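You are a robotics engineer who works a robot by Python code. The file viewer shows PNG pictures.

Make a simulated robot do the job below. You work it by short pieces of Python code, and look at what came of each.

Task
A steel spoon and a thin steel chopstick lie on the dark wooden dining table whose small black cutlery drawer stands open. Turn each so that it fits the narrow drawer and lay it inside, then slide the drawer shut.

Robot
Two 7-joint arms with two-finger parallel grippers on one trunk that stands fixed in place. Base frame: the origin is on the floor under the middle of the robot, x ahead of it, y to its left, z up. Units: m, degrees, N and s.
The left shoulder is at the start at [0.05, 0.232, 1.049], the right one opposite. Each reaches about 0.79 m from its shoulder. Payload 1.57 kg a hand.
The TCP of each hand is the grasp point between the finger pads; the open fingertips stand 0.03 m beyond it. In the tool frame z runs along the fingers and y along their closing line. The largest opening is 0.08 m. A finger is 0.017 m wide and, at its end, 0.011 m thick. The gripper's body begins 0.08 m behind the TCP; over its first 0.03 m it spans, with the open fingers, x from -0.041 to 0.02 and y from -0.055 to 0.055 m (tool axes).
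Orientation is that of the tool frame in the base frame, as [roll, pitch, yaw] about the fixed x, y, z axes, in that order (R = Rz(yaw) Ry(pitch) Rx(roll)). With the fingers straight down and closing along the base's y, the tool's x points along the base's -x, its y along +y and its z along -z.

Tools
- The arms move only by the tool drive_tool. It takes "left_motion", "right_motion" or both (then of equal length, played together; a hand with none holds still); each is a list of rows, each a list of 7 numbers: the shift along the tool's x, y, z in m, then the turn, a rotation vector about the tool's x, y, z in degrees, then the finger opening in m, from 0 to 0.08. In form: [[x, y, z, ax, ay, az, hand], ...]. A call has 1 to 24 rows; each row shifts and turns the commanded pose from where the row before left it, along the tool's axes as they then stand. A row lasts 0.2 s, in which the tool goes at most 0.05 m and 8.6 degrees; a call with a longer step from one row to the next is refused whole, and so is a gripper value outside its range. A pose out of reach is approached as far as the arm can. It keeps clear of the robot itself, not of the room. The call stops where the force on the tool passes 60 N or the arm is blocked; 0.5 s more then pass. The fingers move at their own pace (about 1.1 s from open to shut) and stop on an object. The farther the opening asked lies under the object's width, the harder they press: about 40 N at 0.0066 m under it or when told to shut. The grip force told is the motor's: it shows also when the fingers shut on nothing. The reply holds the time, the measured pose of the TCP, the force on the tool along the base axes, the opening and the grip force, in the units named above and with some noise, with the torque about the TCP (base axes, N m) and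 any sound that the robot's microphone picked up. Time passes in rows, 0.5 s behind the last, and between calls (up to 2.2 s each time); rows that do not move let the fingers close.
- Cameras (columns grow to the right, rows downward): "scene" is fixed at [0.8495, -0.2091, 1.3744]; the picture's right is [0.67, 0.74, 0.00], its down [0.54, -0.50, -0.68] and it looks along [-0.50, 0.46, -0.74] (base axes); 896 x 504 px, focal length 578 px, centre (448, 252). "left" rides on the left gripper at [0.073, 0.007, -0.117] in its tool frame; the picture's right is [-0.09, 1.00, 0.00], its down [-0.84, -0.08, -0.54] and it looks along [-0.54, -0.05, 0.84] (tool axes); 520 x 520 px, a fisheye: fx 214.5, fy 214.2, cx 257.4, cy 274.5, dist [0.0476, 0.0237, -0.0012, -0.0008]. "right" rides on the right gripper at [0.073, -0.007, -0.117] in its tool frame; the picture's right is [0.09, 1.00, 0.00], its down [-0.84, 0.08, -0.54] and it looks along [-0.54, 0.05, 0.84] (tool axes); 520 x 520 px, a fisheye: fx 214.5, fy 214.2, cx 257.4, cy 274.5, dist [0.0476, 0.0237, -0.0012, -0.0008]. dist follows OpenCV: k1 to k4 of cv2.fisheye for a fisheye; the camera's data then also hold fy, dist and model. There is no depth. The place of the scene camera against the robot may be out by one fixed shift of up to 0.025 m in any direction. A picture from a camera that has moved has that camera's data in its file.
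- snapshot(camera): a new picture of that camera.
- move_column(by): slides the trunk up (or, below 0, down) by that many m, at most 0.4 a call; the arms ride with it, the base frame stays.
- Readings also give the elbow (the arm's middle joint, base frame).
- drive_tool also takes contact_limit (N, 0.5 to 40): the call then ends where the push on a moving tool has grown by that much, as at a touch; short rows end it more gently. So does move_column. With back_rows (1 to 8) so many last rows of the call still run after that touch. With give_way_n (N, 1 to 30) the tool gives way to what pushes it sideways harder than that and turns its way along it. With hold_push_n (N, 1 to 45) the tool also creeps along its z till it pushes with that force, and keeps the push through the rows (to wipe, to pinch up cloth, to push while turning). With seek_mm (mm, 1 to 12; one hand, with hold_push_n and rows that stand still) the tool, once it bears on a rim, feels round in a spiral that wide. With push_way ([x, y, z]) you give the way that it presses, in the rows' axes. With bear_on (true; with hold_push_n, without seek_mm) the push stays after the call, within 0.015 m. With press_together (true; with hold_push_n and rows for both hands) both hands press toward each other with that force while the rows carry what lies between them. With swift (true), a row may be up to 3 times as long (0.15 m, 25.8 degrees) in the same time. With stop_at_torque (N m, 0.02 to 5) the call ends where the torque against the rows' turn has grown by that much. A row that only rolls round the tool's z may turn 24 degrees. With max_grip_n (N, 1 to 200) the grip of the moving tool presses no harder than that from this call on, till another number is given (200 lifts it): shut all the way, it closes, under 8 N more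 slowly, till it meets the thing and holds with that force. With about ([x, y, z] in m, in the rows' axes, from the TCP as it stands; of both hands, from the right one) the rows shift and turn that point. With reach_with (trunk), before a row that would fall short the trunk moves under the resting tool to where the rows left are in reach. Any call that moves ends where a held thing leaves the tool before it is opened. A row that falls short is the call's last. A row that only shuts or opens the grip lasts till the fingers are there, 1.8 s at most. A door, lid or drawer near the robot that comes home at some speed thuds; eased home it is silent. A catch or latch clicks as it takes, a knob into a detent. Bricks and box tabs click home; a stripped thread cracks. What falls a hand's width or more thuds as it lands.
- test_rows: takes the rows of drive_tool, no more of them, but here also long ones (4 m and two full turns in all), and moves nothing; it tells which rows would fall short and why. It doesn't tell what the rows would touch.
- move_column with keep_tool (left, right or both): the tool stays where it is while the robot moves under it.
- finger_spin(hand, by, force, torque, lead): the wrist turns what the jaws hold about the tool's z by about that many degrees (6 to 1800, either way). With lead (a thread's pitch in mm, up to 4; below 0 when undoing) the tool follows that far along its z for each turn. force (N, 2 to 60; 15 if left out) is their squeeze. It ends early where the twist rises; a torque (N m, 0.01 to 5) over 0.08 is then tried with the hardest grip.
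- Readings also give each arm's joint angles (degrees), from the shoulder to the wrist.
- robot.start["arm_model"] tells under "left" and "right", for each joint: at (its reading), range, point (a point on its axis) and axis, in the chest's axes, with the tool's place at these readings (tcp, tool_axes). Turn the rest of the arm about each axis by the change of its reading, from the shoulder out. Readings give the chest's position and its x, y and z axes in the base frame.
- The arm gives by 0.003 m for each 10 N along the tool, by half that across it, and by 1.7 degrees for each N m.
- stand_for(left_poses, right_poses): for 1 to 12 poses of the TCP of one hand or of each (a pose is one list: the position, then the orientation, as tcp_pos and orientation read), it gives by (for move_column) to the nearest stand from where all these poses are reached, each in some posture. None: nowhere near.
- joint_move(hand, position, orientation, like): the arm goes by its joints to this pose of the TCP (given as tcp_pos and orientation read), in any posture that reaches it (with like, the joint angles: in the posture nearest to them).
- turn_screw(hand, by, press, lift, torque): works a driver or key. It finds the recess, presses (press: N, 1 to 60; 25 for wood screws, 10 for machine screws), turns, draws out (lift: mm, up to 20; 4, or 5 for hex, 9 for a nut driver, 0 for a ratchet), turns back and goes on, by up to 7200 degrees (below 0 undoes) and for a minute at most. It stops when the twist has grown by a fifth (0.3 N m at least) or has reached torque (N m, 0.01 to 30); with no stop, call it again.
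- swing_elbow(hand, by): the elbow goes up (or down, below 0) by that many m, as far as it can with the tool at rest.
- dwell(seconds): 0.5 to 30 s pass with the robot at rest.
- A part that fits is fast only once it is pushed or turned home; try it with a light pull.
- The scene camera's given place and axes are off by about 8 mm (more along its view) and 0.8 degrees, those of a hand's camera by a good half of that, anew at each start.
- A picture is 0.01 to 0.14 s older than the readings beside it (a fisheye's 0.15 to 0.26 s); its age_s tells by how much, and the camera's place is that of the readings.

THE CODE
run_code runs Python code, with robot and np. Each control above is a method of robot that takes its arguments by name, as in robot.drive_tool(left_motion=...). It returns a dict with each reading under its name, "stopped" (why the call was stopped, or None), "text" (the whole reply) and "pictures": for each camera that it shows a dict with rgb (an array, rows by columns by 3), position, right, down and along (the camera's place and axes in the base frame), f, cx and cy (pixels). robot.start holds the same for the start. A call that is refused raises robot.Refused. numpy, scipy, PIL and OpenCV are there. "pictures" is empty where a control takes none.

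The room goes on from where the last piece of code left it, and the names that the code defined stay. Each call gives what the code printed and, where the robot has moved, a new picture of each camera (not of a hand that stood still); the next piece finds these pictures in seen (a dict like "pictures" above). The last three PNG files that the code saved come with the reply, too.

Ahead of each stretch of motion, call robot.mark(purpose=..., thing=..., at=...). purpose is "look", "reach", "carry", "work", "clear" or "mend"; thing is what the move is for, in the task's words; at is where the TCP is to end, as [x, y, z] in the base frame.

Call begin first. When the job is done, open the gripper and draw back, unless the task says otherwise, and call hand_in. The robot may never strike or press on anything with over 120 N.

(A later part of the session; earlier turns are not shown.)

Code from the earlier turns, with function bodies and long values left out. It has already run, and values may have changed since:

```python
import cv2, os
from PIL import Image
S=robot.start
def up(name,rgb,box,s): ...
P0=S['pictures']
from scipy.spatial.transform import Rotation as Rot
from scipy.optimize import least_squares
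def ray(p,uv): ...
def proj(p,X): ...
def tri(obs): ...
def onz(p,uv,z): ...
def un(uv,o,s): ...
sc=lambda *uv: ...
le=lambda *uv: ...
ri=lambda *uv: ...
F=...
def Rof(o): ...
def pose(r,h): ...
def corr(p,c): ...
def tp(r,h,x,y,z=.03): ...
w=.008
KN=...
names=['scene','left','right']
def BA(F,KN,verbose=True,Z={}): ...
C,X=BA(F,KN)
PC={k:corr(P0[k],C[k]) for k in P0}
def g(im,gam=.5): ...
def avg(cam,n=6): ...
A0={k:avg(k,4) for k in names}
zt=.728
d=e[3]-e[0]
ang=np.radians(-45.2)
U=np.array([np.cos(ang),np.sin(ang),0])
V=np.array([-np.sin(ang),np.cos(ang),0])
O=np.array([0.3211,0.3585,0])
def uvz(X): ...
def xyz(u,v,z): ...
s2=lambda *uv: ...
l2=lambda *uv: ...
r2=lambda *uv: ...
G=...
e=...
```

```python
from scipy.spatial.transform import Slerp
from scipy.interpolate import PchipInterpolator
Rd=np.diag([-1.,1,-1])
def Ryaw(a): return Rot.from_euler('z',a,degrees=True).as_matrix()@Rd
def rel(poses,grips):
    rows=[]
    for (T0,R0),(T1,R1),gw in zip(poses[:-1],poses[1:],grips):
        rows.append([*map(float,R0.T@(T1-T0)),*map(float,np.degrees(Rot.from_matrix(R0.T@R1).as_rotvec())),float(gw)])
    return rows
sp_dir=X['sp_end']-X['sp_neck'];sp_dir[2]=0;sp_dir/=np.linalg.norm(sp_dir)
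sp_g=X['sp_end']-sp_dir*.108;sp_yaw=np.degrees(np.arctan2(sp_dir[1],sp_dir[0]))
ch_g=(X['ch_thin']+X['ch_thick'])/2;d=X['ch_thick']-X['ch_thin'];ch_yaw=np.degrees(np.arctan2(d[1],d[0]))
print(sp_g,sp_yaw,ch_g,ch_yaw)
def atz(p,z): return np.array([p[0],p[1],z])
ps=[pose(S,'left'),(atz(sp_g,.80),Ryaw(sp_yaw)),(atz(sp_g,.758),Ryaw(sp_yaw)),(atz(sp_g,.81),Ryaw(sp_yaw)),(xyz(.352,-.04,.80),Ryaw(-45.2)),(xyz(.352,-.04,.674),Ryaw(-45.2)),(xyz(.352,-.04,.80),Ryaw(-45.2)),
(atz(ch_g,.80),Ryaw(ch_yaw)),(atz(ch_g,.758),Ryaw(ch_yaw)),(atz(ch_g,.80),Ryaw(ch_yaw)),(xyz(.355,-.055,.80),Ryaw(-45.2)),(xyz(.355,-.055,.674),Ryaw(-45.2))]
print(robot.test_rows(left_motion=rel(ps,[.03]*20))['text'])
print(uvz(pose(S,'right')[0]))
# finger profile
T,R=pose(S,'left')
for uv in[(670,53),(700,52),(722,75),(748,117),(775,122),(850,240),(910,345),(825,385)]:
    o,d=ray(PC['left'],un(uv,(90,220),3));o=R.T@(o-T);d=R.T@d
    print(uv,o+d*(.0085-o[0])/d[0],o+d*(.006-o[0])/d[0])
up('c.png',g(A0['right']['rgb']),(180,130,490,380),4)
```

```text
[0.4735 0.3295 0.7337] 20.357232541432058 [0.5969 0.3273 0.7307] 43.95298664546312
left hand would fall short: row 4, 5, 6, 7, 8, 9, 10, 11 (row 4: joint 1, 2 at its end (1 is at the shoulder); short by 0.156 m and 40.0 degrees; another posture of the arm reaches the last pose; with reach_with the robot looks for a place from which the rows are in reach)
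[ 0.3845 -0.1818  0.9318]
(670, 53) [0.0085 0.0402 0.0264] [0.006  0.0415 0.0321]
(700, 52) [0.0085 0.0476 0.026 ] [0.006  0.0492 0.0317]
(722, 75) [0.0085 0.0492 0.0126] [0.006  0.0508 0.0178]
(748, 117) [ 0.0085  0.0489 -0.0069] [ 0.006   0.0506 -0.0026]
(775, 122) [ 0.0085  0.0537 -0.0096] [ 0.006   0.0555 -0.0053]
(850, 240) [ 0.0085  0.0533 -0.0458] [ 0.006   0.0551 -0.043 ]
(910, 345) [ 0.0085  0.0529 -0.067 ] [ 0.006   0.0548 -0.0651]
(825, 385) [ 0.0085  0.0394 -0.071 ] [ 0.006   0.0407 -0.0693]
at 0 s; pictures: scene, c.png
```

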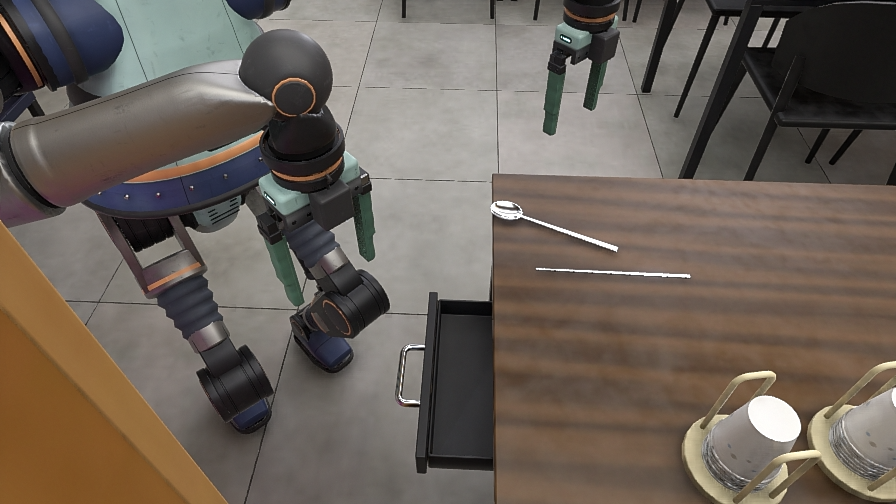

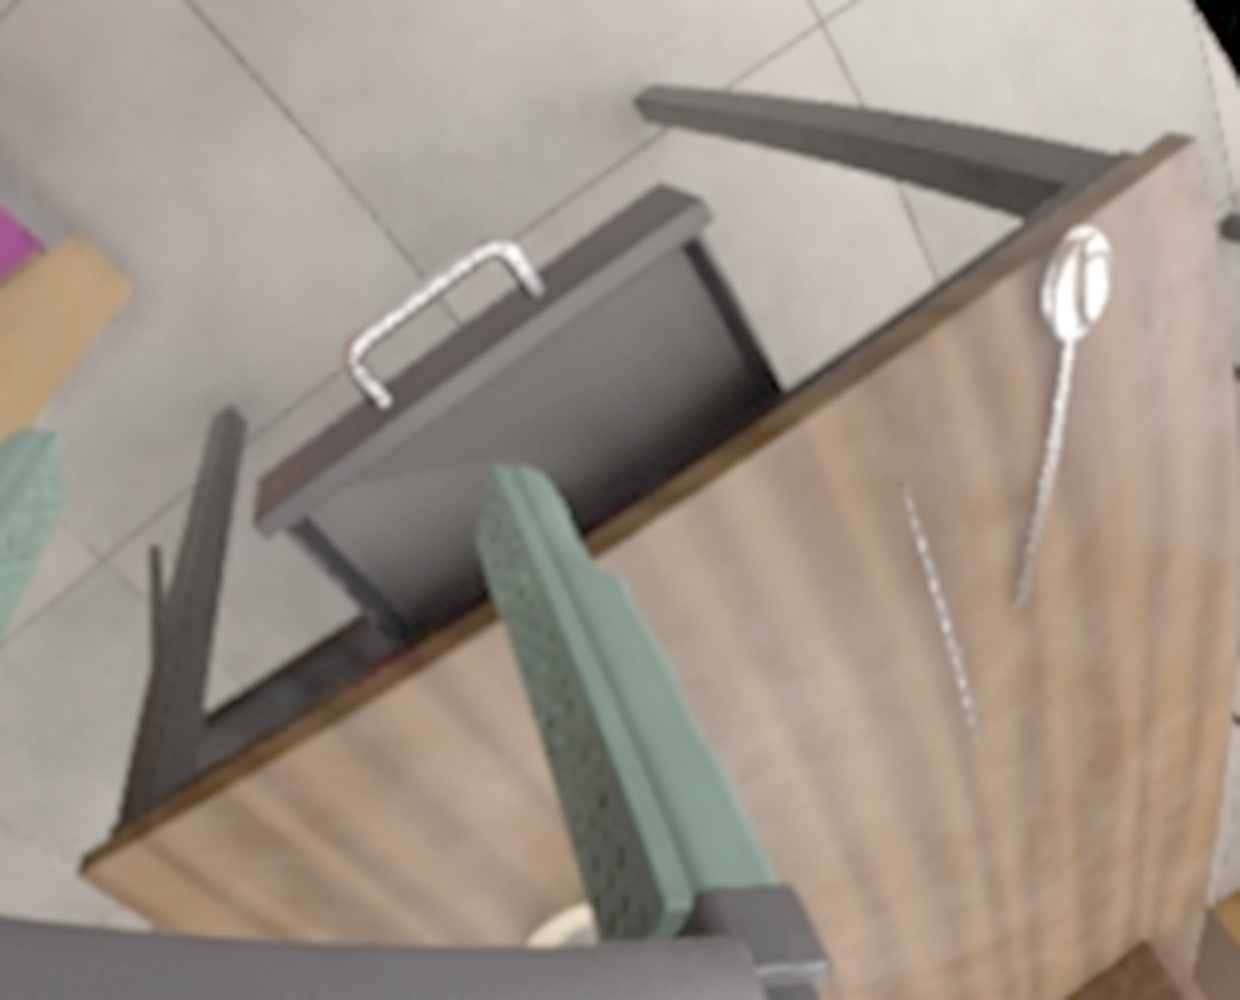

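```python
AM=S['arm_model']
def fk(h,q,ch=np.array([0,0,1.049])):
    m=AM[h];R=np.eye(3);t=np.zeros(3);pts=[]
    for i in range(7):
        p=np.array(m['point'][i]);a=np.array(m['axis'][i]);a=a/np.linalg.norm(a)
        pts.append(R@p+t+ch)
        Ri=Rot.from_rotvec(a*np.radians(q[i]-m['at'][i])).as_matrix()
        t=t+R@(p-Ri@p);R=R@Ri
    return R@np.array(m['tcp'])+t+ch,R@np.array(m['tool_axes']).T,np.array(pts)
def ik(h,T,R,q0,wq=1e-5,ch=np.array([0,0,1.049])):
    rg=np.array(AM[h]['range']);q0=np.clip(q0,rg[:,0]+1,rg[:,1]-1)
    def f(q):
        t,r,_=fk(h,q,ch);return np.r_[t-T,.3*Rot.from_matrix(r@R.T).as_rotvec(),wq*(q-q0)]
    s=least_squares(f,q0,bounds=(rg[:,0],rg[:,1]));return s.x,np.linalg.norm(s.fun[:6])
qL=np.array(S['left_joint angles']);qR=np.array(S['right_joint angles'])
rng=np.random.default_rng(0);rg=np.array(AM['left']['range'])
sols=[]
for i in range(120):
    q,e=ik('left',atz(sp_g,.83),Ryaw(sp_yaw),rng.uniform(rg[:,0],rg[:,1]))
    if e<1e-3:
        tr=np.array([fk('left',qL+(q-qL)*s)[0] for s in np.linspace(0,1,21)])
        dev=np.max(np.linalg.norm(tr-np.linspace(tr[0],tr[-1],21),axis=1))
        sols.append((np.abs(q-qL).max(),q,dev,tr[:,2].min()))
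sols.sort(key=lambda s:s[0])
for s in sols: print(round(s[0]),np.round(s[1]),round(s[2],3),round(s[3],3),np.round(fk('left',s[1])[2][3],2))
```

```text
22 [-49. 144.  20.  91. 130. -55.  41.] 0.004 0.83 [0.24 0.4  1.19]
22 [-47. 147.  16.  91. 135. -52.  38.] 0.003 0.83 [0.25 0.39 1.2 ]
23 [-47. 147.  16.  91. 135. -52.  38.] 0.003 0.83 [0.25 0.39 1.2 ]
23 [-47. 147.  16.  91. 135. -52.  38.] 0.003 0.83 [0.25 0.39 1.2 ]
23 [-47. 147.  16.  91. 135. -52.  38.] 0.003 0.83 [0.25 0.39 1.2 ]
28 [-53. 137.  31.  91. 119. -61.  47.] 0.007 0.83 [0.24 0.43 1.17]
29 [-54. 135.  34.  91. 117. -63.  48.] 0.007 0.83 [0.24 0.43 1.16]
31 [-59. 131.  42.  91. 111. -67.  50.] 0.006 0.83 [0.23 0.44 1.14]
33 [-66. 127.  54.  91. 105. -74.  52.] 0.004 0.83 [0.23 0.46 1.12]
33 [-66. 127.  54.  91. 105. -74.  52.] 0.004 0.83 [0.23 0.46 1.12]
86 [  52.   45.  -34.   91.   62. -115.   47.] 0.184 0.798 [0.23 0.43 0.93]
86 [  52.   45.  -34.   91.   62. -115.   47.] 0.184 0.798 [0.23 0.43 0.93]
86 [  52.   45.  -34.   91.   62. -115.   47.] 0.184 0.798 [0.23 0.43 0.93]
86 [  52.   45.  -34.   91.   62. -115.   47.] 0.184 0.798 [0.23 0.43 0.93]
86 [  52.   45.  -34.   91.   62. -115.   47.] 0.184 0.798 [0.23 0.43 0.93]
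86 [  52.   45.  -34.   91.   62. -115.   47.] 0.184 0.798 [0.23 0.43 0.93]
86 [  52.   45.  -34.   91.   62. -115.   47.] 0.184 0.798 [0.23 0.43 0.93]
86 [  52.   45.  -34.   91.   62. -115.   47.] 0.184 0.798 [0.23 0.43 0.93]
86 [  52.   45.  -34.   91.   62. -115.   47.] 0.184 0.798 [0.23 0.43 0.93]
86 [  52.   45.  -34.   91.   62. -115.   47.] 0.184 0.798 [0.23 0.43 0.93]
86 [  52.   45.  -35.   91.   62. -114.   47.] 0.184 0.799 [0.23 0.43 0.93]
87 [  53.   46.  -36.   91.   63. -114.   48.] 0.183 0.799 [0.23 0.43 0.93]
98 [  64.   53.  -54.   91.   75. -104.   52.] 0.179 0.8 [0.23 0.46 0.98]
116 [ 82.  57. -81.  91.  86. -93.  54.] 0.177 0.795 [0.22 0.47 1.03]
117 [ 83.  57. -82.  91.  86. -92.  54.] 0.177 0.795 [0.22 0.47 1.03]
118 [ 84.  57. -83.  91.  87. -92.  54.] 0.177 0.794 [0.22 0.47 1.03]
126 [ 92.  57. -95.  91.  91. -87.  54.] 0.175 0.79 [0.23 0.47 1.05]
135 [ 102.   56. -108.   91.   96.  -82.   53.] 0.172 0.785 [0.23 0.47 1.08]
141 [ 108.   55. -117.   91.  100.  -78.   53.] 0.17 0.78 [0.23 0.46 1.1 ]
145 [ 110.   54. -121.   91.  102.  -76.   53.] 0.168 0.778 [0.23 0.46 1.1 ]
150 [116. -23. 129.  91.  64.  64. 147.] 0.735 0.758 [0.31 0.13 1.16]
150 [116. -23. 129.  91.  64.  64. 147.] 0.735 0.758 [0.31 0.13 1.16]
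150 [116. -23. 129.  91.  64.  64. 147.] 0.735 0.758 [0.31 0.13 1.16]
150 [116. -23. 129.  91.  64.  64. 147.] 0.735 0.758 [0.31 0.13 1.16]
150 [116. -23. 129.  91.  64.  64. 147.] 0.735 0.758 [0.31 0.13 1.16]
150 [116. -23. 129.  91.  64.  64. 147.] 0.735 0.758 [0.31 0.13 1.16]
150 [116. -23. 129.  91.  64.  64. 147.] 0.735 0.758 [0.31 0.13 1.16]
160 [126. -12. 147.  91.  44.  52. 157.] 0.79 0.723 [0.29 0.18 1.21]
160 [126. -12. 147.  91.  44.  52. 157.] 0.79 0.723 [0.29 0.18 1.21]
160 [126. -12. 147.  91.  44.  52. 157.] 0.79 0.723 [0.29 0.18 1.21]
160 [126. -12. 147.  91.  44.  52. 157.] 0.79 0.723 [0.29 0.18 1.21]
160 [126. -12. 147.  91.  44.  52. 157.] 0.79 0.723 [0.29 0.18 1.21]
160 [126. -12. 147.  91.  44.  52. 157.] 0.79 0.723 [0.29 0.18 1.21]
160 [126. -12. 147.  91.  44.  52. 157.] 0.79 0.723 [0.29 0.18 1.21]
165 [ -47.  147.   16.   91.  -45.   52. -142.] 0.225 0.83 [0.25 0.39 1.2 ]
165 [ -48.  147.   17.   91.  -46.   52. -141.] 0.225 0.83 [0.25 0.39 1.2 ]
165 [ 123.   48. -141.   91.  113.  -66.   49.] 0.158 0.765 [0.23 0.44 1.15]
181 [  62.  -23.   51.   91.  -62. -115.  -32.] 0.324 0.789 [0.3  0.13 0.93]
181 [  62.  -23.   51.   91.  -62. -115.  -32.] 0.324 0.789 [0.3  0.13 0.93]
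181 [  62.  -23.   51.   91.  -62. -115.  -32.] 0.324 0.789 [0.3  0.13 0.93]
181 [  62.  -23.   51.   91.  -62. -115.  -32.] 0.324 0.789 [0.3  0.13 0.93]
181 [  62.  -23.   51.   91.  -62. -115.  -32.] 0.325 0.789 [0.3  0.13 0.93]
181 [  62.  -23.   51.   91.  -62. -115.  -32.] 0.325 0.789 [0.3  0.13 0.93]
182 [ 126.   44. -147.   91.  -62.   62. -133.] 0.256 0.814 [0.24 0.43 1.16]
182 [ 126.   44. -147.   91.  -62.   62. -133.] 0.256 0.814 [0.24 0.43 1.16]
182 [ 126.   44. -147.   91.  -62.   62. -133.] 0.256 0.814 [0.24 0.43 1.16]
182 [ 126.   44. -147.   91.  -62.   62. -133.] 0.256 0.814 [0.24 0.43 1.16]
186 [ -57.  133.   39.   91.  -67.   66. -131.] 0.245 0.83 [0.23 0.44 1.15]
189 [ 62. -23.  51.  91. 118. 115. 148.] 0.503 0.814 [0.3  0.13 0.93]
189 [ 62. -23.  51.  91. 118. 115. 148.] 0.503 0.814 [0.3  0.13 0.93]
190 [ 62. -23.  51.  91. 118. 115. 148.] 0.503 0.814 [0.3  0.13 0.93]
190 [ 62. -23.  51.  91. 118. 115. 148.] 0.503 0.814 [0.3  0.13 0.93]
195 [ -66.  127.   53.   91.  -75.   73. -128.] 0.256 0.83 [0.23 0.46 1.12]
195 [ -66.  127.   54.   91.  -75.   73. -128.] 0.257 0.83 [0.23 0.46 1.12]
198 [ 109.   55. -119.   91.  -79.   77. -127.] 0.272 0.821 [0.23 0.46 1.1 ]
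201 [ 105.   56. -112.   91.  -82.   80. -127.] 0.274 0.822 [0.23 0.47 1.09]
202 [ 104.   56. -111.   91.  -82.   80. -127.] 0.274 0.823 [0.23 0.47 1.08]
203 [ 102.   56. -109.   91.  -83.   81. -127.] 0.275 0.823 [0.23 0.47 1.08]
206 [  98.   57. -102.   91.  -86.   84. -126.] 0.276 0.823 [0.23 0.47 1.07]
210 [  90.   58.  -91.   91.  -90.   88. -126.] 0.277 0.824 [0.22 0.47 1.05]
217 [  76.   56.  -72.   91.  -98.   96. -127.] 0.278 0.825 [0.22 0.47 1.01]
220 [  71.   55.  -65.   91. -101.   99. -127.] 0.278 0.825 [0.23 0.46 1.  ]
235 [  54.   47.  -37.   91. -116.  113. -132.] 0.281 0.823 [0.23 0.44 0.94]
235 [ 116.  -23.  129.   91. -116.  -64.  -33.] 0.637 0.733 [0.31 0.13 1.16]
235 [ 116.  -23.  129.   91. -116.  -64.  -33.] 0.637 0.733 [0.31 0.13 1.16]
235 [ 116.  -23.  129.   91. -116.  -64.  -33.] 0.637 0.733 [0.31 0.13 1.16]
238 [  52.   45.  -34.   91. -118.  115. -133.] 0.282 0.822 [0.23 0.43 0.93]
238 [  52.   45.  -34.   91. -118.  115. -133.] 0.282 0.822 [0.23 0.43 0.93]
238 [ 117.  -22.  132.   91. -118.  -62.  -32.] 0.649 0.728 [0.3  0.14 1.17]
255 [ 126.  -12.  147.   91. -136.  -52.  -23.] 0.724 0.693 [0.29 0.18 1.21]
255 [ 126.  -12.  147.   91. -136.  -52.  -23.] 0.724 0.693 [0.29 0.18 1.21]
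255 [ 126.  -12.  147.   91. -136.  -52.  -23.] 0.724 0.693 [0.29 0.18 1.21]
at 0 s; pictures: none, as the robot has not moved
```

```python
q1,e=ik('left',atz(sp_g,.85),Ryaw(sp_yaw),np.array([92,57,-95,91,91,-87,54.]));print(np.round(q1),e)
for s in np.linspace(0,1,11):
    t,r,pts=fk('left',qL+(q1-qL)*s);print(round(s,1),t,r[:,2],pts[3],uvz(t))
q=q1
for T,R in ps[1:]:
    q,e=ik('left',T,R,q);pts=fk('left',q)[2];print(T,np.round(q),round(e,4),pts[3])
print(robot.stand_for(left_poses=[[*map(float,T),*map(float,Rot.from_matrix(R).as_euler('xyz',degrees=True))] for T,R in ps[1:]])['text'])
up('a.png',g(A0['left']['rgb'],.7),(0,0,520,520),2)
up('b.png',g(A0['right']['rgb'],.7),(0,0,520,520),2)
```

```text
[ 94.  58. -94.  91.  92. -90.  54.] 8.795129021504733e-08
0.0 [0.4345 0.3902 0.9142] [ 0.0002  0.0011 -1.    ] [0.1665 0.4636 1.1904] [0.0574 0.1029 0.9142]
0.1 [0.4096 0.4536 0.9231] [ 0.0391  0.0014 -0.9992] [0.1218 0.4858 1.1818] [-0.0051  0.1298  0.9231]
0.2 [0.3822 0.4947 0.9139] [ 0.0609 -0.0357 -0.9975] [0.086  0.5035 1.1593] [-0.0536  0.1393  0.9139]
0.3 [0.362  0.5125 0.8904] [ 0.071  -0.1001 -0.9924] [0.0633 0.5164 1.1272] [-0.0804  0.1375  0.8904]
0.4 [0.3546 0.5085 0.8603] [ 0.0698 -0.1766 -0.9818] [0.0561 0.5242 1.091 ] [-0.0828  0.1295  0.8603]
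0.5 [0.3609 0.4867 0.832 ] [ 0.0553 -0.2471 -0.9674] [0.0646 0.5268 1.0566] [-0.063   0.1186  0.832 ]
0.6 [0.3778 0.453  0.812 ] [ 0.028  -0.293  -0.9557] [0.0869 0.5243 1.0296] [-0.0271  0.1068  0.812 ]
0.7 [0.4009 0.4141 0.8038] [-0.0054 -0.2985 -0.9544] [0.1194 0.5169 1.0146] [0.0168 0.0958 0.8038]
0.8 [0.4259 0.3768 0.8078] [-0.0315 -0.2527 -0.967 ] [0.1569 0.5051 1.0145] [0.0609 0.0872 0.8078]
0.9 [0.4503 0.3471 0.8233] [-0.0338 -0.1518 -0.9878] [0.1939 0.4892 1.0303] [0.0992 0.0836 0.8233]
1.0 [0.4735 0.3295 0.85  ] [ 0. -0. -1.] [0.2246 0.4698 1.0608] [0.128  0.0877 0.85  ]
[0.4735 0.3295 0.8   ] [ 89.  57. -96.  91.  89. -83.  54.] 0.0 [0.2264 0.4687 1.0441]
[0.4735 0.3295 0.758 ] [ 85.  56. -98.  89.  87. -78.  54.] 0.0 [0.2298 0.4654 1.0295]
[0.4735 0.3295 0.81  ] [ 90.  57. -96.  91.  90. -84.  54.] 0.0 [0.2258 0.4692 1.0474]
[0.5407 0.0805 0.8   ] [ 88.  14. -95.  63.  90. -85.   4.] 0.0 [0.3406 0.2826 1.0366]
[0.5407 0.0805 0.674 ] [ 75.   9. -99.  51.  85. -72.  -1.] 0.0 [0.3338 0.2569 0.9718]
[0.5407 0.0805 0.8   ] [ 88.  14. -95.  63.  91. -85.   4.] 0.0 [0.3406 0.2826 1.0368]
[0.5969 0.3273 0.8   ] [ 87.  30. -94.  41.  93. -85.  55.] 0.0 [0.3146 0.3623 1.0354]
[0.5969 0.3273 0.758 ] [ 83.  28. -94.  38.  92. -80.  54.] 0.0 [0.3165 0.3545 1.0148]
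[0.5969 0.3273 0.8   ] [ 87.  30. -94.  41.  93. -85.  55.] 0.0 [0.3146 0.3623 1.0354]
[0.5322 0.0678 0.8   ] [ 88.  13. -95.  65.  90. -85.   7.] 0.0 [0.3413 0.2786 1.0371]
[0.5322 0.0678 0.674 ] [ 76.   8. -99.  54.  85. -72.   2.] 0.0 [0.3342 0.2539 0.9721]
by: None
at 0 s; pictures: scene, a.png, b.png
```

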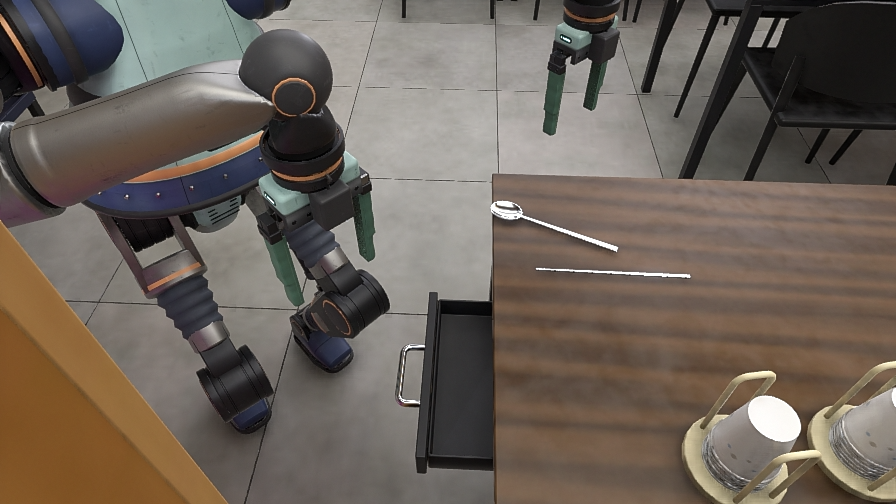

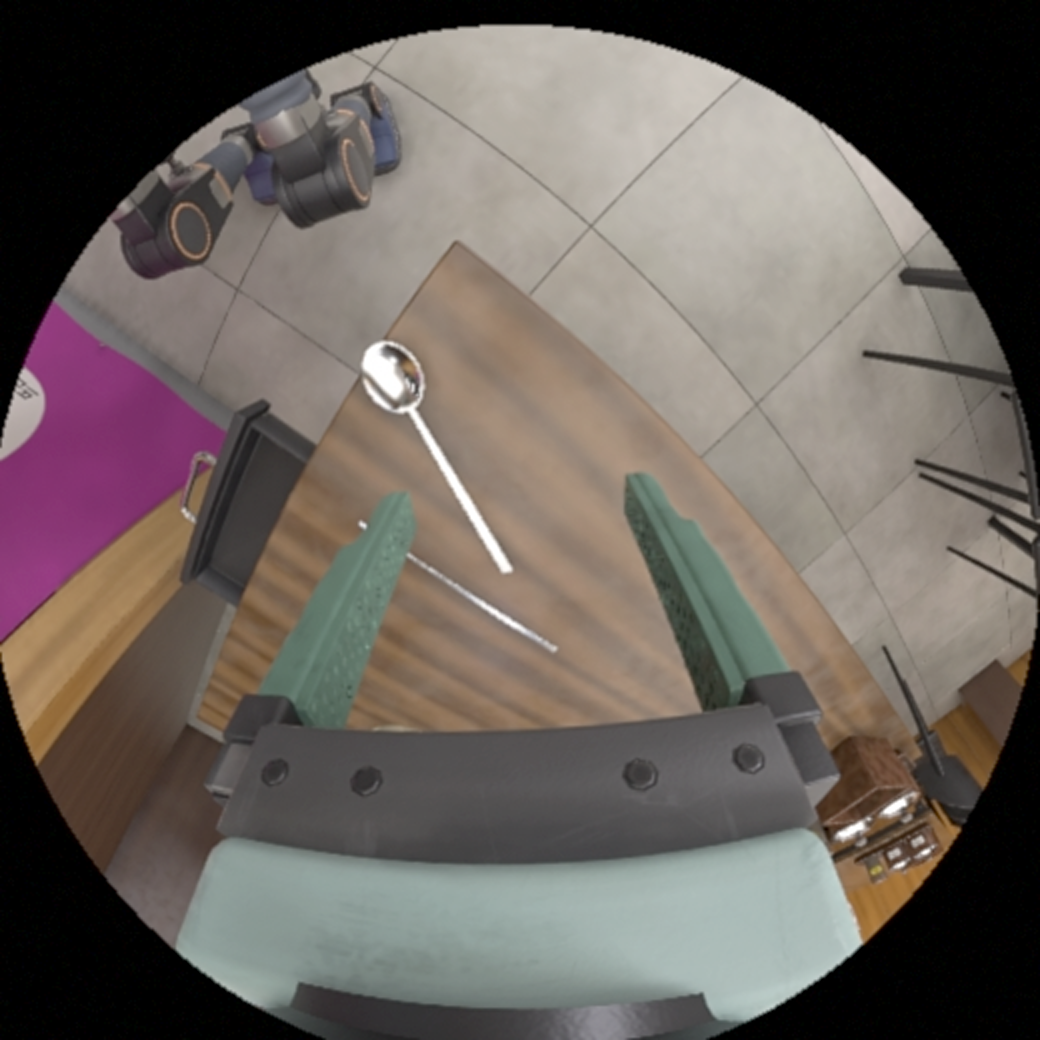

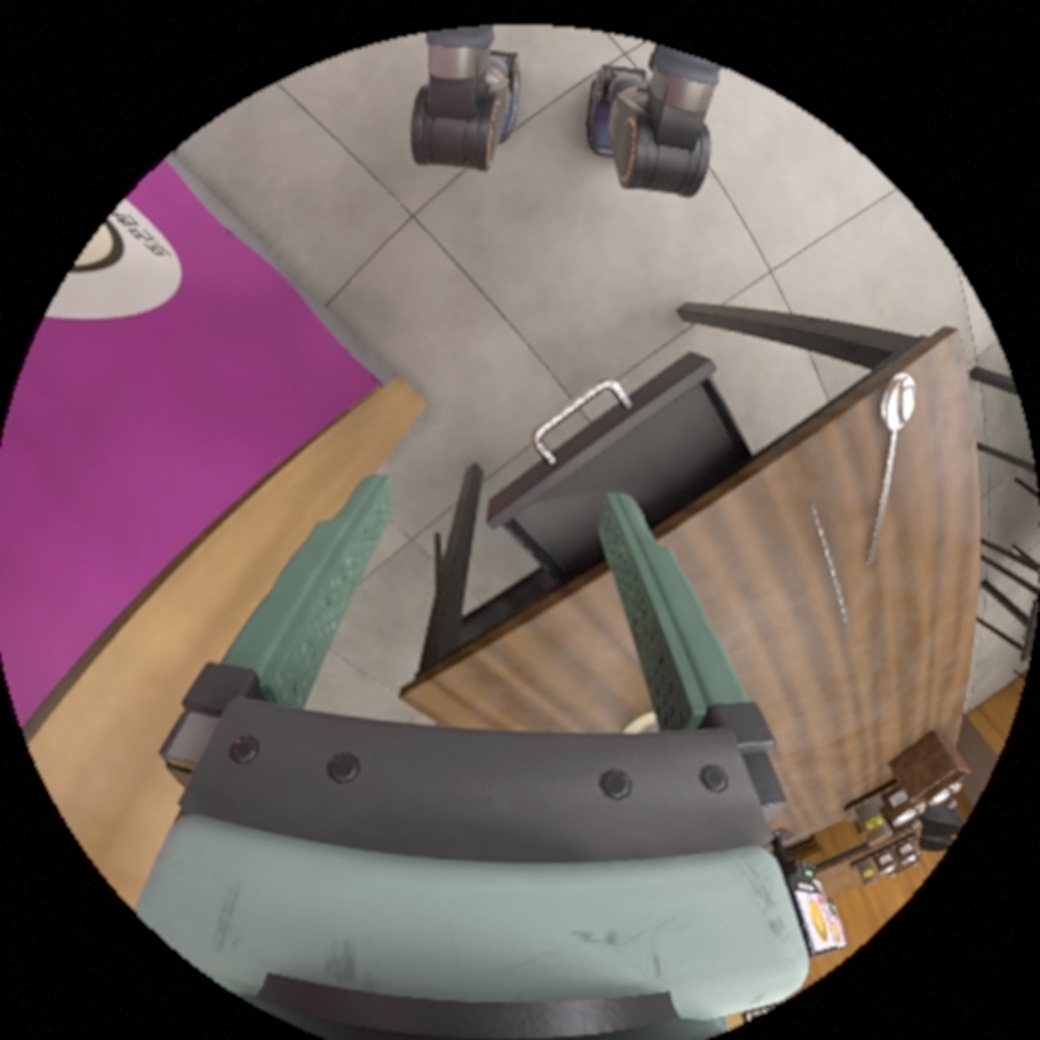

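```python
def p6(T,R): return [*map(float,T),*map(float,Rot.from_matrix(R).as_euler('xyz',degrees=True))]
for T,R in ps[1:]:
    print(T,robot.stand_for(left_poses=[p6(T,R)])['text'])
for uv in[(403,378),(426,403),(385,383),(165,158),(380,384)]:
    print(uv,onz(PC['right'],un(uv,(0,0),2),0),onz(PC['right'],un(uv,(0,0),2),0.1))
for uv in[(0,222),(229,503),(0,345),(115,503)]:
    print(uv,[onz(PC['scene'],uv,z) for z in(0,.5,.9,1.1)])
for uv in[(120,623),(250,490),(190,662),(300,545)]:
    print(uv,[onz(PC['right'],un(uv,(0,0),2),z) for z in(0.3,.5,.7,.8,.9)])
```

```text
[0.4735 0.3295 0.8   ] by: 0.0
[0.4735 0.3295 0.758 ] by: 0.0
[0.4735 0.3295 0.81  ] by: 0.0
[0.5407 0.0805 0.8   ] by: 0.0
[0.5407 0.0805 0.674 ] by: -0.1
[0.5407 0.0805 0.8   ] by: 0.0
[0.5969 0.3273 0.8   ] by: None
[0.5969 0.3273 0.758 ] by: None
[0.5969 0.3273 0.8   ] by: None
[0.5322 0.0678 0.8   ] by: 0.0
[0.5322 0.0678 0.674 ] by: -0.1
(403, 378) [ 0.5913 -0.292   0.    ] [ 0.5722 -0.2682  0.1   ]
(426, 403) [ 0.6521 -0.234   0.    ] [ 0.6272 -0.2157  0.1   ]
(385, 383) [ 0.6052 -0.3377  0.    ] [ 0.5848 -0.3095  0.1   ]
(165, 158) [-0.0006 -0.9322  0.    ] [ 0.0369 -0.8472  0.1   ]
(380, 384) [ 0.608  -0.3505  0.    ] [ 0.5873 -0.3211  0.1   ]
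(0, 222) [array([-1.2008, -0.3877,  0.    ]), array([-0.4591, -0.3262,  0.5   ]), array([ 0.1342, -0.277 ,  0.9   ]), array([ 0.4309, -0.2524,  1.1   ])]
(229, 503) [array([ 0.1512, -0.2701,  0.    ]), array([ 0.4   , -0.2515,  0.5   ]), array([ 0.599 , -0.2366,  0.9   ]), array([ 0.6985, -0.2292,  1.1   ])]
(0, 345) [array([-0.6703, -0.531 ,  0.    ]), array([-0.122 , -0.4173,  0.5   ]), array([ 0.3166, -0.3263,  0.9   ]), array([ 0.5359, -0.2808,  1.1   ])]
(115, 503) [array([-0.026 , -0.4628,  0.    ]), array([ 0.2874, -0.3739,  0.5   ]), array([ 0.5381, -0.3028,  0.9   ]), array([ 0.6634, -0.2673,  1.1   ])]
(120, 623) [array([ 1.2526, -1.2161,  0.3   ]), array([ 1.0218, -0.9016,  0.5   ]), array([ 0.7909, -0.5872,  0.7   ]), array([ 0.6755, -0.4299,  0.8   ]), array([ 0.5601, -0.2727,  0.9   ])]
(250, 490) [array([ 0.7687, -0.5658,  0.3   ]), array([ 0.6676, -0.4257,  0.5   ]), array([ 0.5665, -0.2855,  0.7   ]), array([ 0.5159, -0.2155,  0.8   ]), array([ 0.4654, -0.1454,  0.9   ])]
(190, 662) [array([ 1.3771, -0.9769,  0.3   ]), array([ 1.1129, -0.7266,  0.5   ]), array([ 0.8487, -0.4762,  0.7   ]), array([ 0.7166, -0.3511,  0.8   ]), array([ 0.5845, -0.2259,  0.9   ])]
(300, 545) [array([ 0.8984, -0.4686,  0.3   ]), array([ 0.7625, -0.3545,  0.5   ]), array([ 0.6266, -0.2404,  0.7   ]), array([ 0.5587, -0.1834,  0.8   ]), array([ 0.4907, -0.1264,  0.9   ])]
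at 0 s; pictures: scene
```

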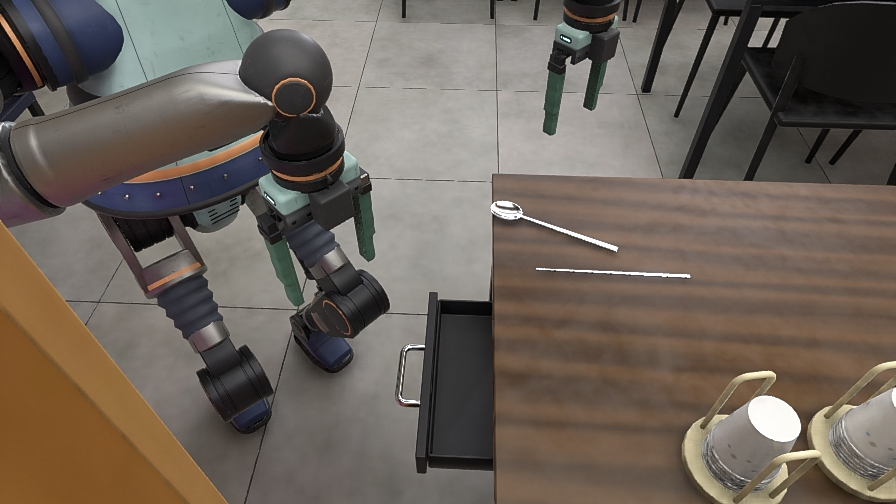

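```python
robot.mark(purpose='reach',thing='steel spoon',at=[float(sp_g[0]),float(sp_g[1]),.76])
tgt=p6(atz(sp_g,.845),Ryaw(sp_yaw))
r=robot.joint_move(hand='left',position=tgt[:3],orientation=tgt[3:],like=[92,57,-93,91,91,-89,54])
print(r['text'])
```

```text
clock: 4.4
left_tcp_pos: [0.4743, 0.33, 0.8448]
left_orientation: [-179.8, 0.1, -159.7]
left_wrist_force: [0.0, 0.1, 0.9]
left_moment: [0.02, -0.02, 0.01]
left_grip_width: 0.0802
left_grip_force: 0.1
left_joint angles: [89.5, 57.9, -88.4, 91.3, 89.8, -91.0, 53.8]
left_elbow: [0.2233, 0.4707, 1.0493]
right_tcp_pos: [0.463, -0.0424, 0.9321]
right_orientation: [180.0, 0.0, -179.9]
right_wrist_force: [-0.3, 0.9, 0.3]
right_moment: [0.0, 0.0, -0.02]
right_grip_width: 0.0801
right_grip_force: 0.0
right_joint angles: [96.5, 15.5, -81.3, 81.5, -85.3, 101.2, -113.0]
right_elbow: [0.3383, -0.2902, 1.0863]
trunk travel left (down, up): [-0.218, 0.225]
chest position: [-0.0003, -0.0007, 1.0512]
chest axes: [[1.0, 0.0, 0.0001], [0.0, 1.0, 0.0001], [-0.0001, -0.0001, 1.0]]
at 4 s; pictures: scene, left
```

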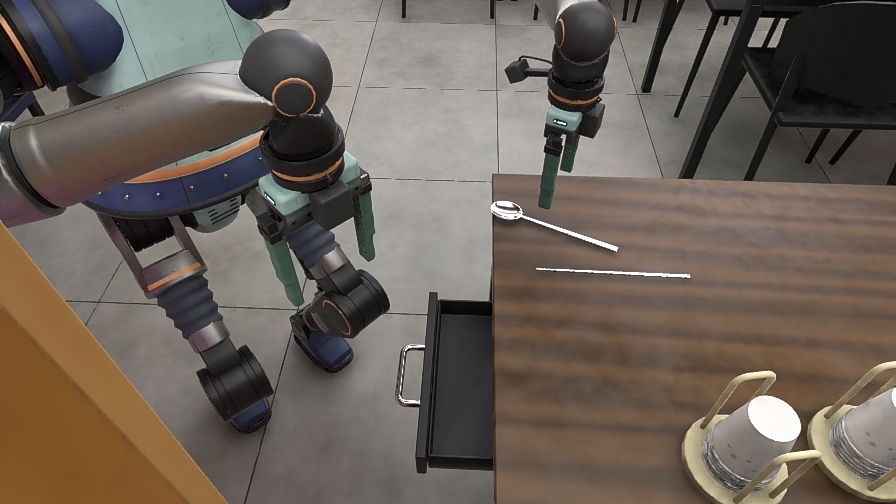

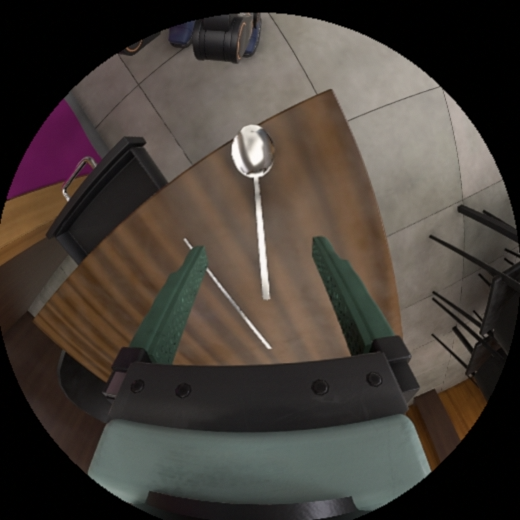

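```python
r1=r
A1={k:avg(k,4) for k in('left','scene')}
def mark_img(name,p,pts,box,s,gam=.8):
    x0,y0,x1,y1=box
    im=cv2.resize(g(p['rgb'],gam)[y0:y1,x0:x1],None,fx=s,fy=s,interpolation=cv2.INTER_CUBIC)
    q=corr(p,C[p['name']])
    for Xk in pts:
        uv=(proj(q,Xk)-[x0,y0]+.5)*s-.5
        cv2.circle(im,(int(round(uv[0])),int(round(uv[1]))),2,(255,0,0),-1)
    Image.fromarray(im).save(name)
mark_img('a.png',A1['left'],X.values(),(170,80,345,360),4)
mark_img('b.png',A1['left'],X.values(),(30,120,190,280),6,.5)
mark_img('c.png',A1['scene'],[tp(r,'left',a,b) for a in(-w,w) for b in(-.04,.04)],(490,130,630,260),7)
for k in X: print(k,(proj(corr(A1['left'],C['left']),X[k])-[170,80]+.5)*4-.5,(proj(corr(A1['left'],C['left']),X[k])-[30,120]+.5)*6-.5)
ps[0]=pose(r,'left')
print(robot.test_rows(left_motion=rel(ps,[.02]*20))['text'])
```

```text
corner [645.0885  23.6068] [1807.8828 -204.3398]
sp_end [390.4342 860.6295] [1425.9013 1051.1942]
sp_neck [343.6507 377.4214] [1355.7261  326.3822]
ch_thin [ 61.6577 620.359 ] [932.7365 690.7885]
ch_thick [ 407.1184 1056.621 ] [1450.9276 1345.1816]
pan_far_out [-187.3349  218.1863] [559.2477  87.5294]
pan_far_in [-166.4952  238.533 ] [590.5073 118.0496]
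pan_near_out [-495.2312  611.3241] [ 97.4032 677.2361]
pan_near_in [-480.7365  629.5195] [119.1452 704.5293]
h_far [-334.7687  305.7903] [338.0969 218.9355]
h_near [-430.596   437.0535] [194.3559 415.8303]
every row is in reach
at 4 s; pictures: scene, a.png, b.png, c.png
```

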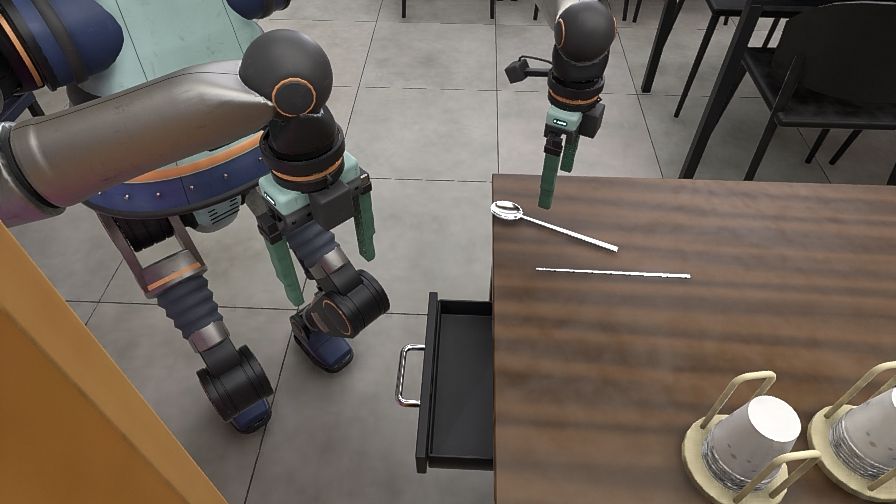

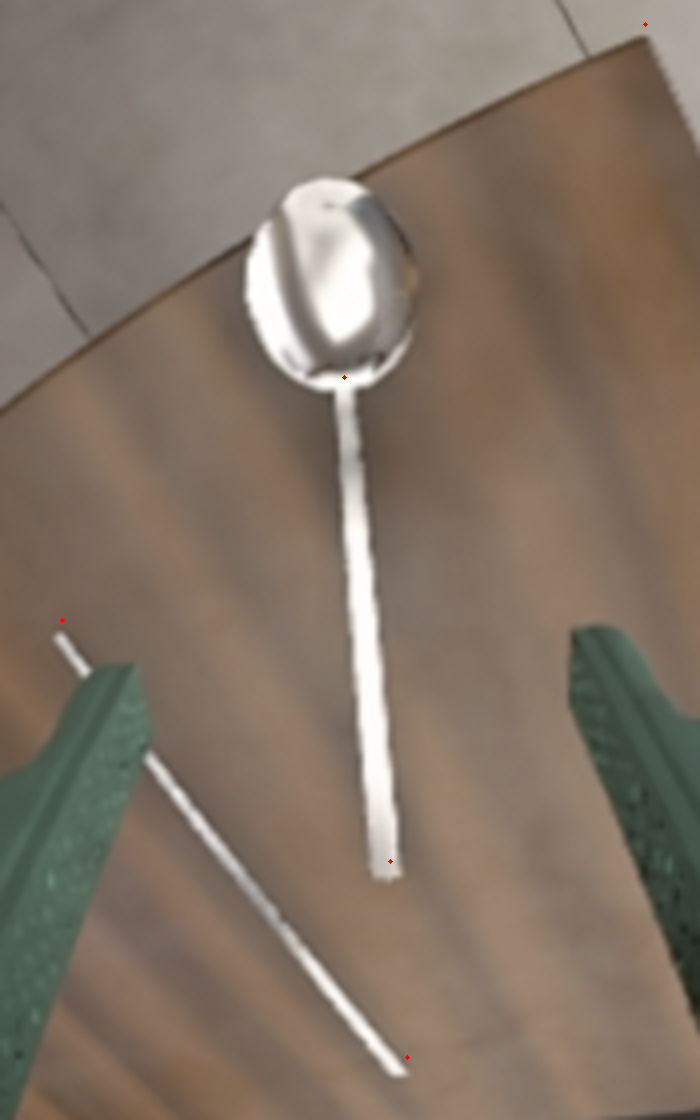

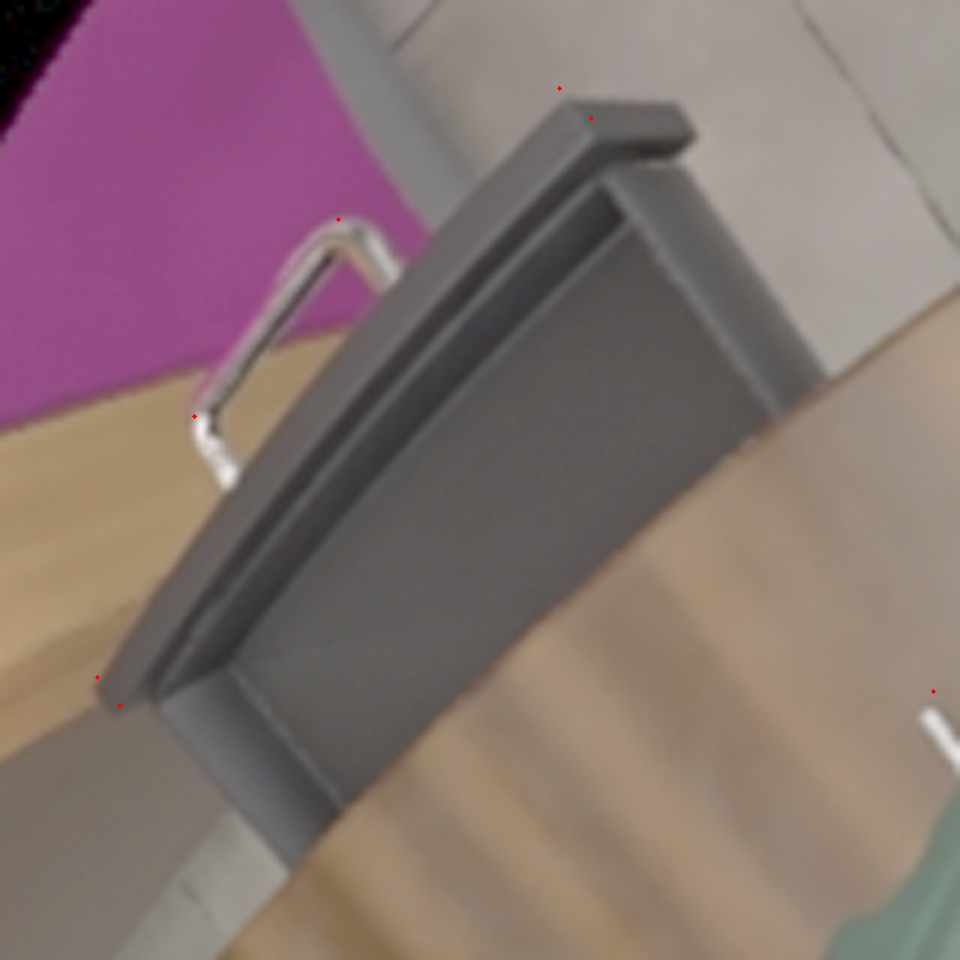

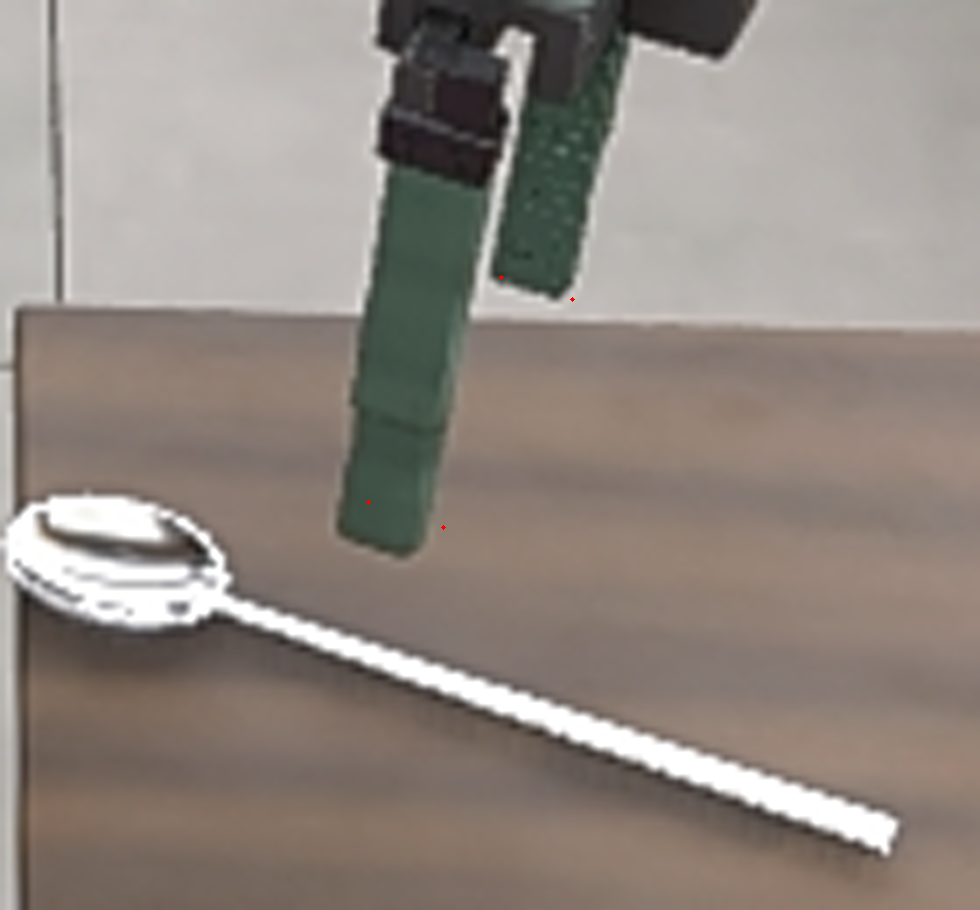

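```python
# general fit: camera mount errors + a small pose error for each hand stand
ST={'L0':(pose(S,'left'),.003,.4),'R0':(pose(S,'right'),.003,.4),'L1':(pose(r1,'left'),.0007,.2)}
P0['left']['st']='L0';P0['right']['st']='R0';A1['left']['st']='L1'
TK=[]  # (picture, pixel, stand, point in tool frame)
for p,uv,Xk in KN:
    st='L0' if Xk[1]>.2 else 'R0';T,R=ST[st][0];TK.append((p,uv,st,R.T@(Xk-T)))
TK+= [(A1['scene'],un((491,277),(490,130),7),'L1',np.array([w,.04,.03])),(A1['scene'],un((563,300),(490,130),7),'L1',np.array([-w,.04,.03]))]
for uv,(x,y) in zip([(135,664),(152,730),(572,629),(568,695)],[(w,-.04),(-w,-.04),(w,.04),(-w,.04)]):
    TK.append((A1['left'],un(uv,(170,80),4),'L1',np.array([x,y,.03])))
la=lambda *uv:(A1['left'],un(uv,(170,80),4)); lb=lambda *uv:(A1['left'],un(uv,(30,120),6))
s2=lambda *uv:(P0['scene'],un(uv,(385,280),5));l2=lambda *uv:(P0['left'],un(uv,(80,185),8));r2=lambda *uv:(P0['right'],un(uv,(230,165),7))
for k,o in {'corner':la(648,36),'sp_end':la(387,879),'sp_neck':la(345,391),'ch_thin':la(58,634),'ch_thick':la(402,1076),'pan_far_out':lb(568,100),'pan_far_in':lb(598,136),'pan_near_out':lb(95,690),'pan_near_in':lb(116,717),'h_far':lb(343,232),'h_near':lb(203,422)}.items(): F[k].append(o)
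F['rim_far_in']=[s2(279,106),l2(366,232),lb(598,184)]
F['rim_near_in']=[s2(229,869),l2(138,824),lb(160,697)]
def BA2(verbose=True):
    keys=list(F);sts=list(ST);n0=18+6*len(sts)
    x0=np.concatenate([np.zeros(n0)]+[tri(F[k])[0] for k in keys])
    def unpack(x):
        C={n:x[6*i:6*i+6] for i,n in enumerate(names)}
        D={s:(x[18+6*i:21+6*i],Rot.from_rotvec(x[21+6*i:24+6*i]).as_matrix()) for i,s in enumerate(sts)}
        cache={}
        def cam(p):
            if id(p) in cache: return cache[id(p)]
            q=corr(p,C[p['name']])
            if 'st' in p:
                T=ST[p['st']][0][0];dt,dR=D[p['st']]
                q['position']=T+dt+dR@(q['position']-T)
                for k in('right','down','along'): q[k]=dR@q[k]
            cache[id(p)]=q;return q
        def tool(s,v):
            T,R=ST[s][0];dt,dR=D[s];return T+dt+dR@R@v
        return C,D,cam,tool
    def res(x):
        C,D,cam,tool=unpack(x)
        r=[C['scene'][:3]/.015,C['scene'][3:]/np.radians(.6)]
        for n in names[1:]: r+=[C[n][:3]/.003,C[n][3:]/np.radians(.35)]
        for i,s in enumerate(sts): r+=[x[18+6*i:21+6*i]/ST[s][1],x[21+6*i:24+6*i]/np.radians(ST[s][2])]
        for p,uv,s,v in TK: r.append((proj(cam(p),tool(s,v))-uv)/1.0)
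        for i,k in enumerate(keys):
            for p,uv in F[k]: r.append((proj(cam(p),x[n0+3*i:n0+3*i+3])-uv)/.6)
        return np.concatenate(r)
    s=least_squares(res,x0,loss='soft_l1',f_scale=2,x_scale=.01)
    C,D,cam,tool=unpack(s.x);X={k:s.x[n0+3*i:n0+3*i+3] for i,k in enumerate(keys)}
    if verbose:
        for n in names: print(n,C[n][:3],np.degrees(C[n][3:]))
        for k in sts: print(k,D[k][0],np.degrees(Rot.from_matrix(D[k][1]).as_rotvec()))
        for k in keys: print(k,X[k],uvz(X[k]),[np.round(proj(cam(p),X[k])-uv,1).tolist() for p,uv in F[k]])
        print([np.round(proj(cam(p),tool(s_,v))-uv,1).tolist() for p,uv,s_,v in TK])
    return C,D,cam,X
C,D,cam,X=BA2()
q=cam(A1['left'])
for uv in[(326,177),(245,288),(420,280)]: print(onz(q,la(*uv)[1],X['sp_neck'][2]+.002))
for uv in[(371,878),(402,877),(348,600),(376,598),(388,1076),(404,1066)]: print(onz(q,la(*uv)[1],X['sp_end'][2]))
```

```text
scene [-0.0191  0.0006  0.0105] [-0.1094  0.6835 -0.2399]
left [-0.0014  0.0007  0.0064] [ 0.1934 -0.3622 -0.3324]
right [ 0.0052 -0.0007  0.0027] [-0.078   0.4502  0.0989]
L0 [ 0.0014 -0.001   0.0022] [ 0.0836 -0.5232 -0.1835]
R0 [ 0.0029  0.0023 -0.0014] [ 0.3321 -0.0674 -0.1387]
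L1 [-0.0002 -0.     -0.    ] [-0.2366  0.1836  0.0705]
corner [0.3248 0.3605 0.7299] [0.0012 0.0041 0.7299] [[0.6, -0.1], [-0.3, -0.5], [-0.1, -0.2], [-0.1, 0.2]]
sp_end [0.5768 0.3677 0.7378] [0.1737 0.1879 0.7378] [[-0.2, -0.1], [0.1, 0.2], [-0.4, 0.6], [0.1, -0.3]]
sp_neck [0.4332 0.3147 0.7368] [0.1101 0.0487 0.7368] [[-0.3, -0.1], [0.3, 0.5], [0.1, -0.5], [-0.1, 0.0]]
ch_thin [0.5193 0.2513 0.7343] [0.2157 0.0651 0.7343] [[0.2, -0.2], [-0.3, -0.0], [-0.3, 0.1], [0.2, -0.1]]
ch_thick [0.6784 0.4049 0.735 ] [0.2189 0.2862 0.735 ] [[-0.1, 0.1], [-0.1, 0.3], [0.1, 0.5], [0.2, -0.5]]
pan_far_out [0.4189 0.1337 0.6837] [ 0.2284 -0.089   0.6837] [[0.2, 0.3], [0.1, -0.4], [0.3, -0.3], [-0.3, 0.2]]
pan_far_in [0.4255 0.1418 0.6829] [ 0.2273 -0.0786  0.6829] [[-0.5, 0.3], [0.6, 0.1], [0.6, 0.4], [-0.3, -0.3]]
pan_near_out [ 0.5971 -0.0453  0.6826] [ 0.481  -0.0886  0.6826] [[0.2, 0.2], [-0.6, 0.1], [0.2, 0.1], [0.1, -0.4]]
pan_near_in [ 0.6049 -0.0372  0.6831] [ 0.4807 -0.0774  0.6831] [[-0.2, 0.3], [-0.3, 0.3], [0.9, 0.2], [0.1, -0.3]]
h_far [0.457  0.0531 0.6622] [ 0.3125 -0.1188  0.6622] [[0.4, -0.4], [0.3, 0.2], [-0.9, -0.3], [-0.1, -0.1]]
h_near [ 0.516 -0.007  0.659] [ 0.3967 -0.1192  0.659 ] [[0.9, 0.1], [-0.2, -0.8], [-0.3, -0.5], [-0.5, 0.3]]
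rim_far_in [0.4373 0.1391 0.6757] [ 0.2375 -0.0721  0.6757] [[0.0, -0.0], [-0.3, -0.3], [0.1, 0.3]]
rim_near_in [ 0.6023 -0.0275  0.672 ] [ 0.472  -0.0725  0.672 ] [[-0.6, -0.1], [0.9, 0.5], [0.1, 0.2]]
[[-0.4, -0.4], [0.1, 0.1], [0.4, -0.4], [-0.4, -0.7], [-0.5, 0.1], [0.3, 0.1], [-0.0, -1.7], [-0.1, 0.5], [-1.3, -1.8], [-0.9, 0.9], [0.4, -1.2], [1.1, 2.1], [-0.9, -1.6], [-0.2, 1.1], [-0.3, 0.6], [-0.4, 0.5], [1.2, -0.5], [1.2, 1.5], [-0.0, -0.4], [0.3, 2.4]]
[0.3839 0.2971 0.7388]
[0.4142 0.285  0.7388]
[0.4017 0.3249 0.7388]
[0.5784 0.3625 0.7378]
[0.5753 0.3722 0.7378]
[0.4872 0.3301 0.7378]
[0.4846 0.3373 0.7378]
[0.6778 0.3981 0.7378]
[0.6698 0.4025 0.7378]
at 4 s; pictures: none, as the robot has not moved
```

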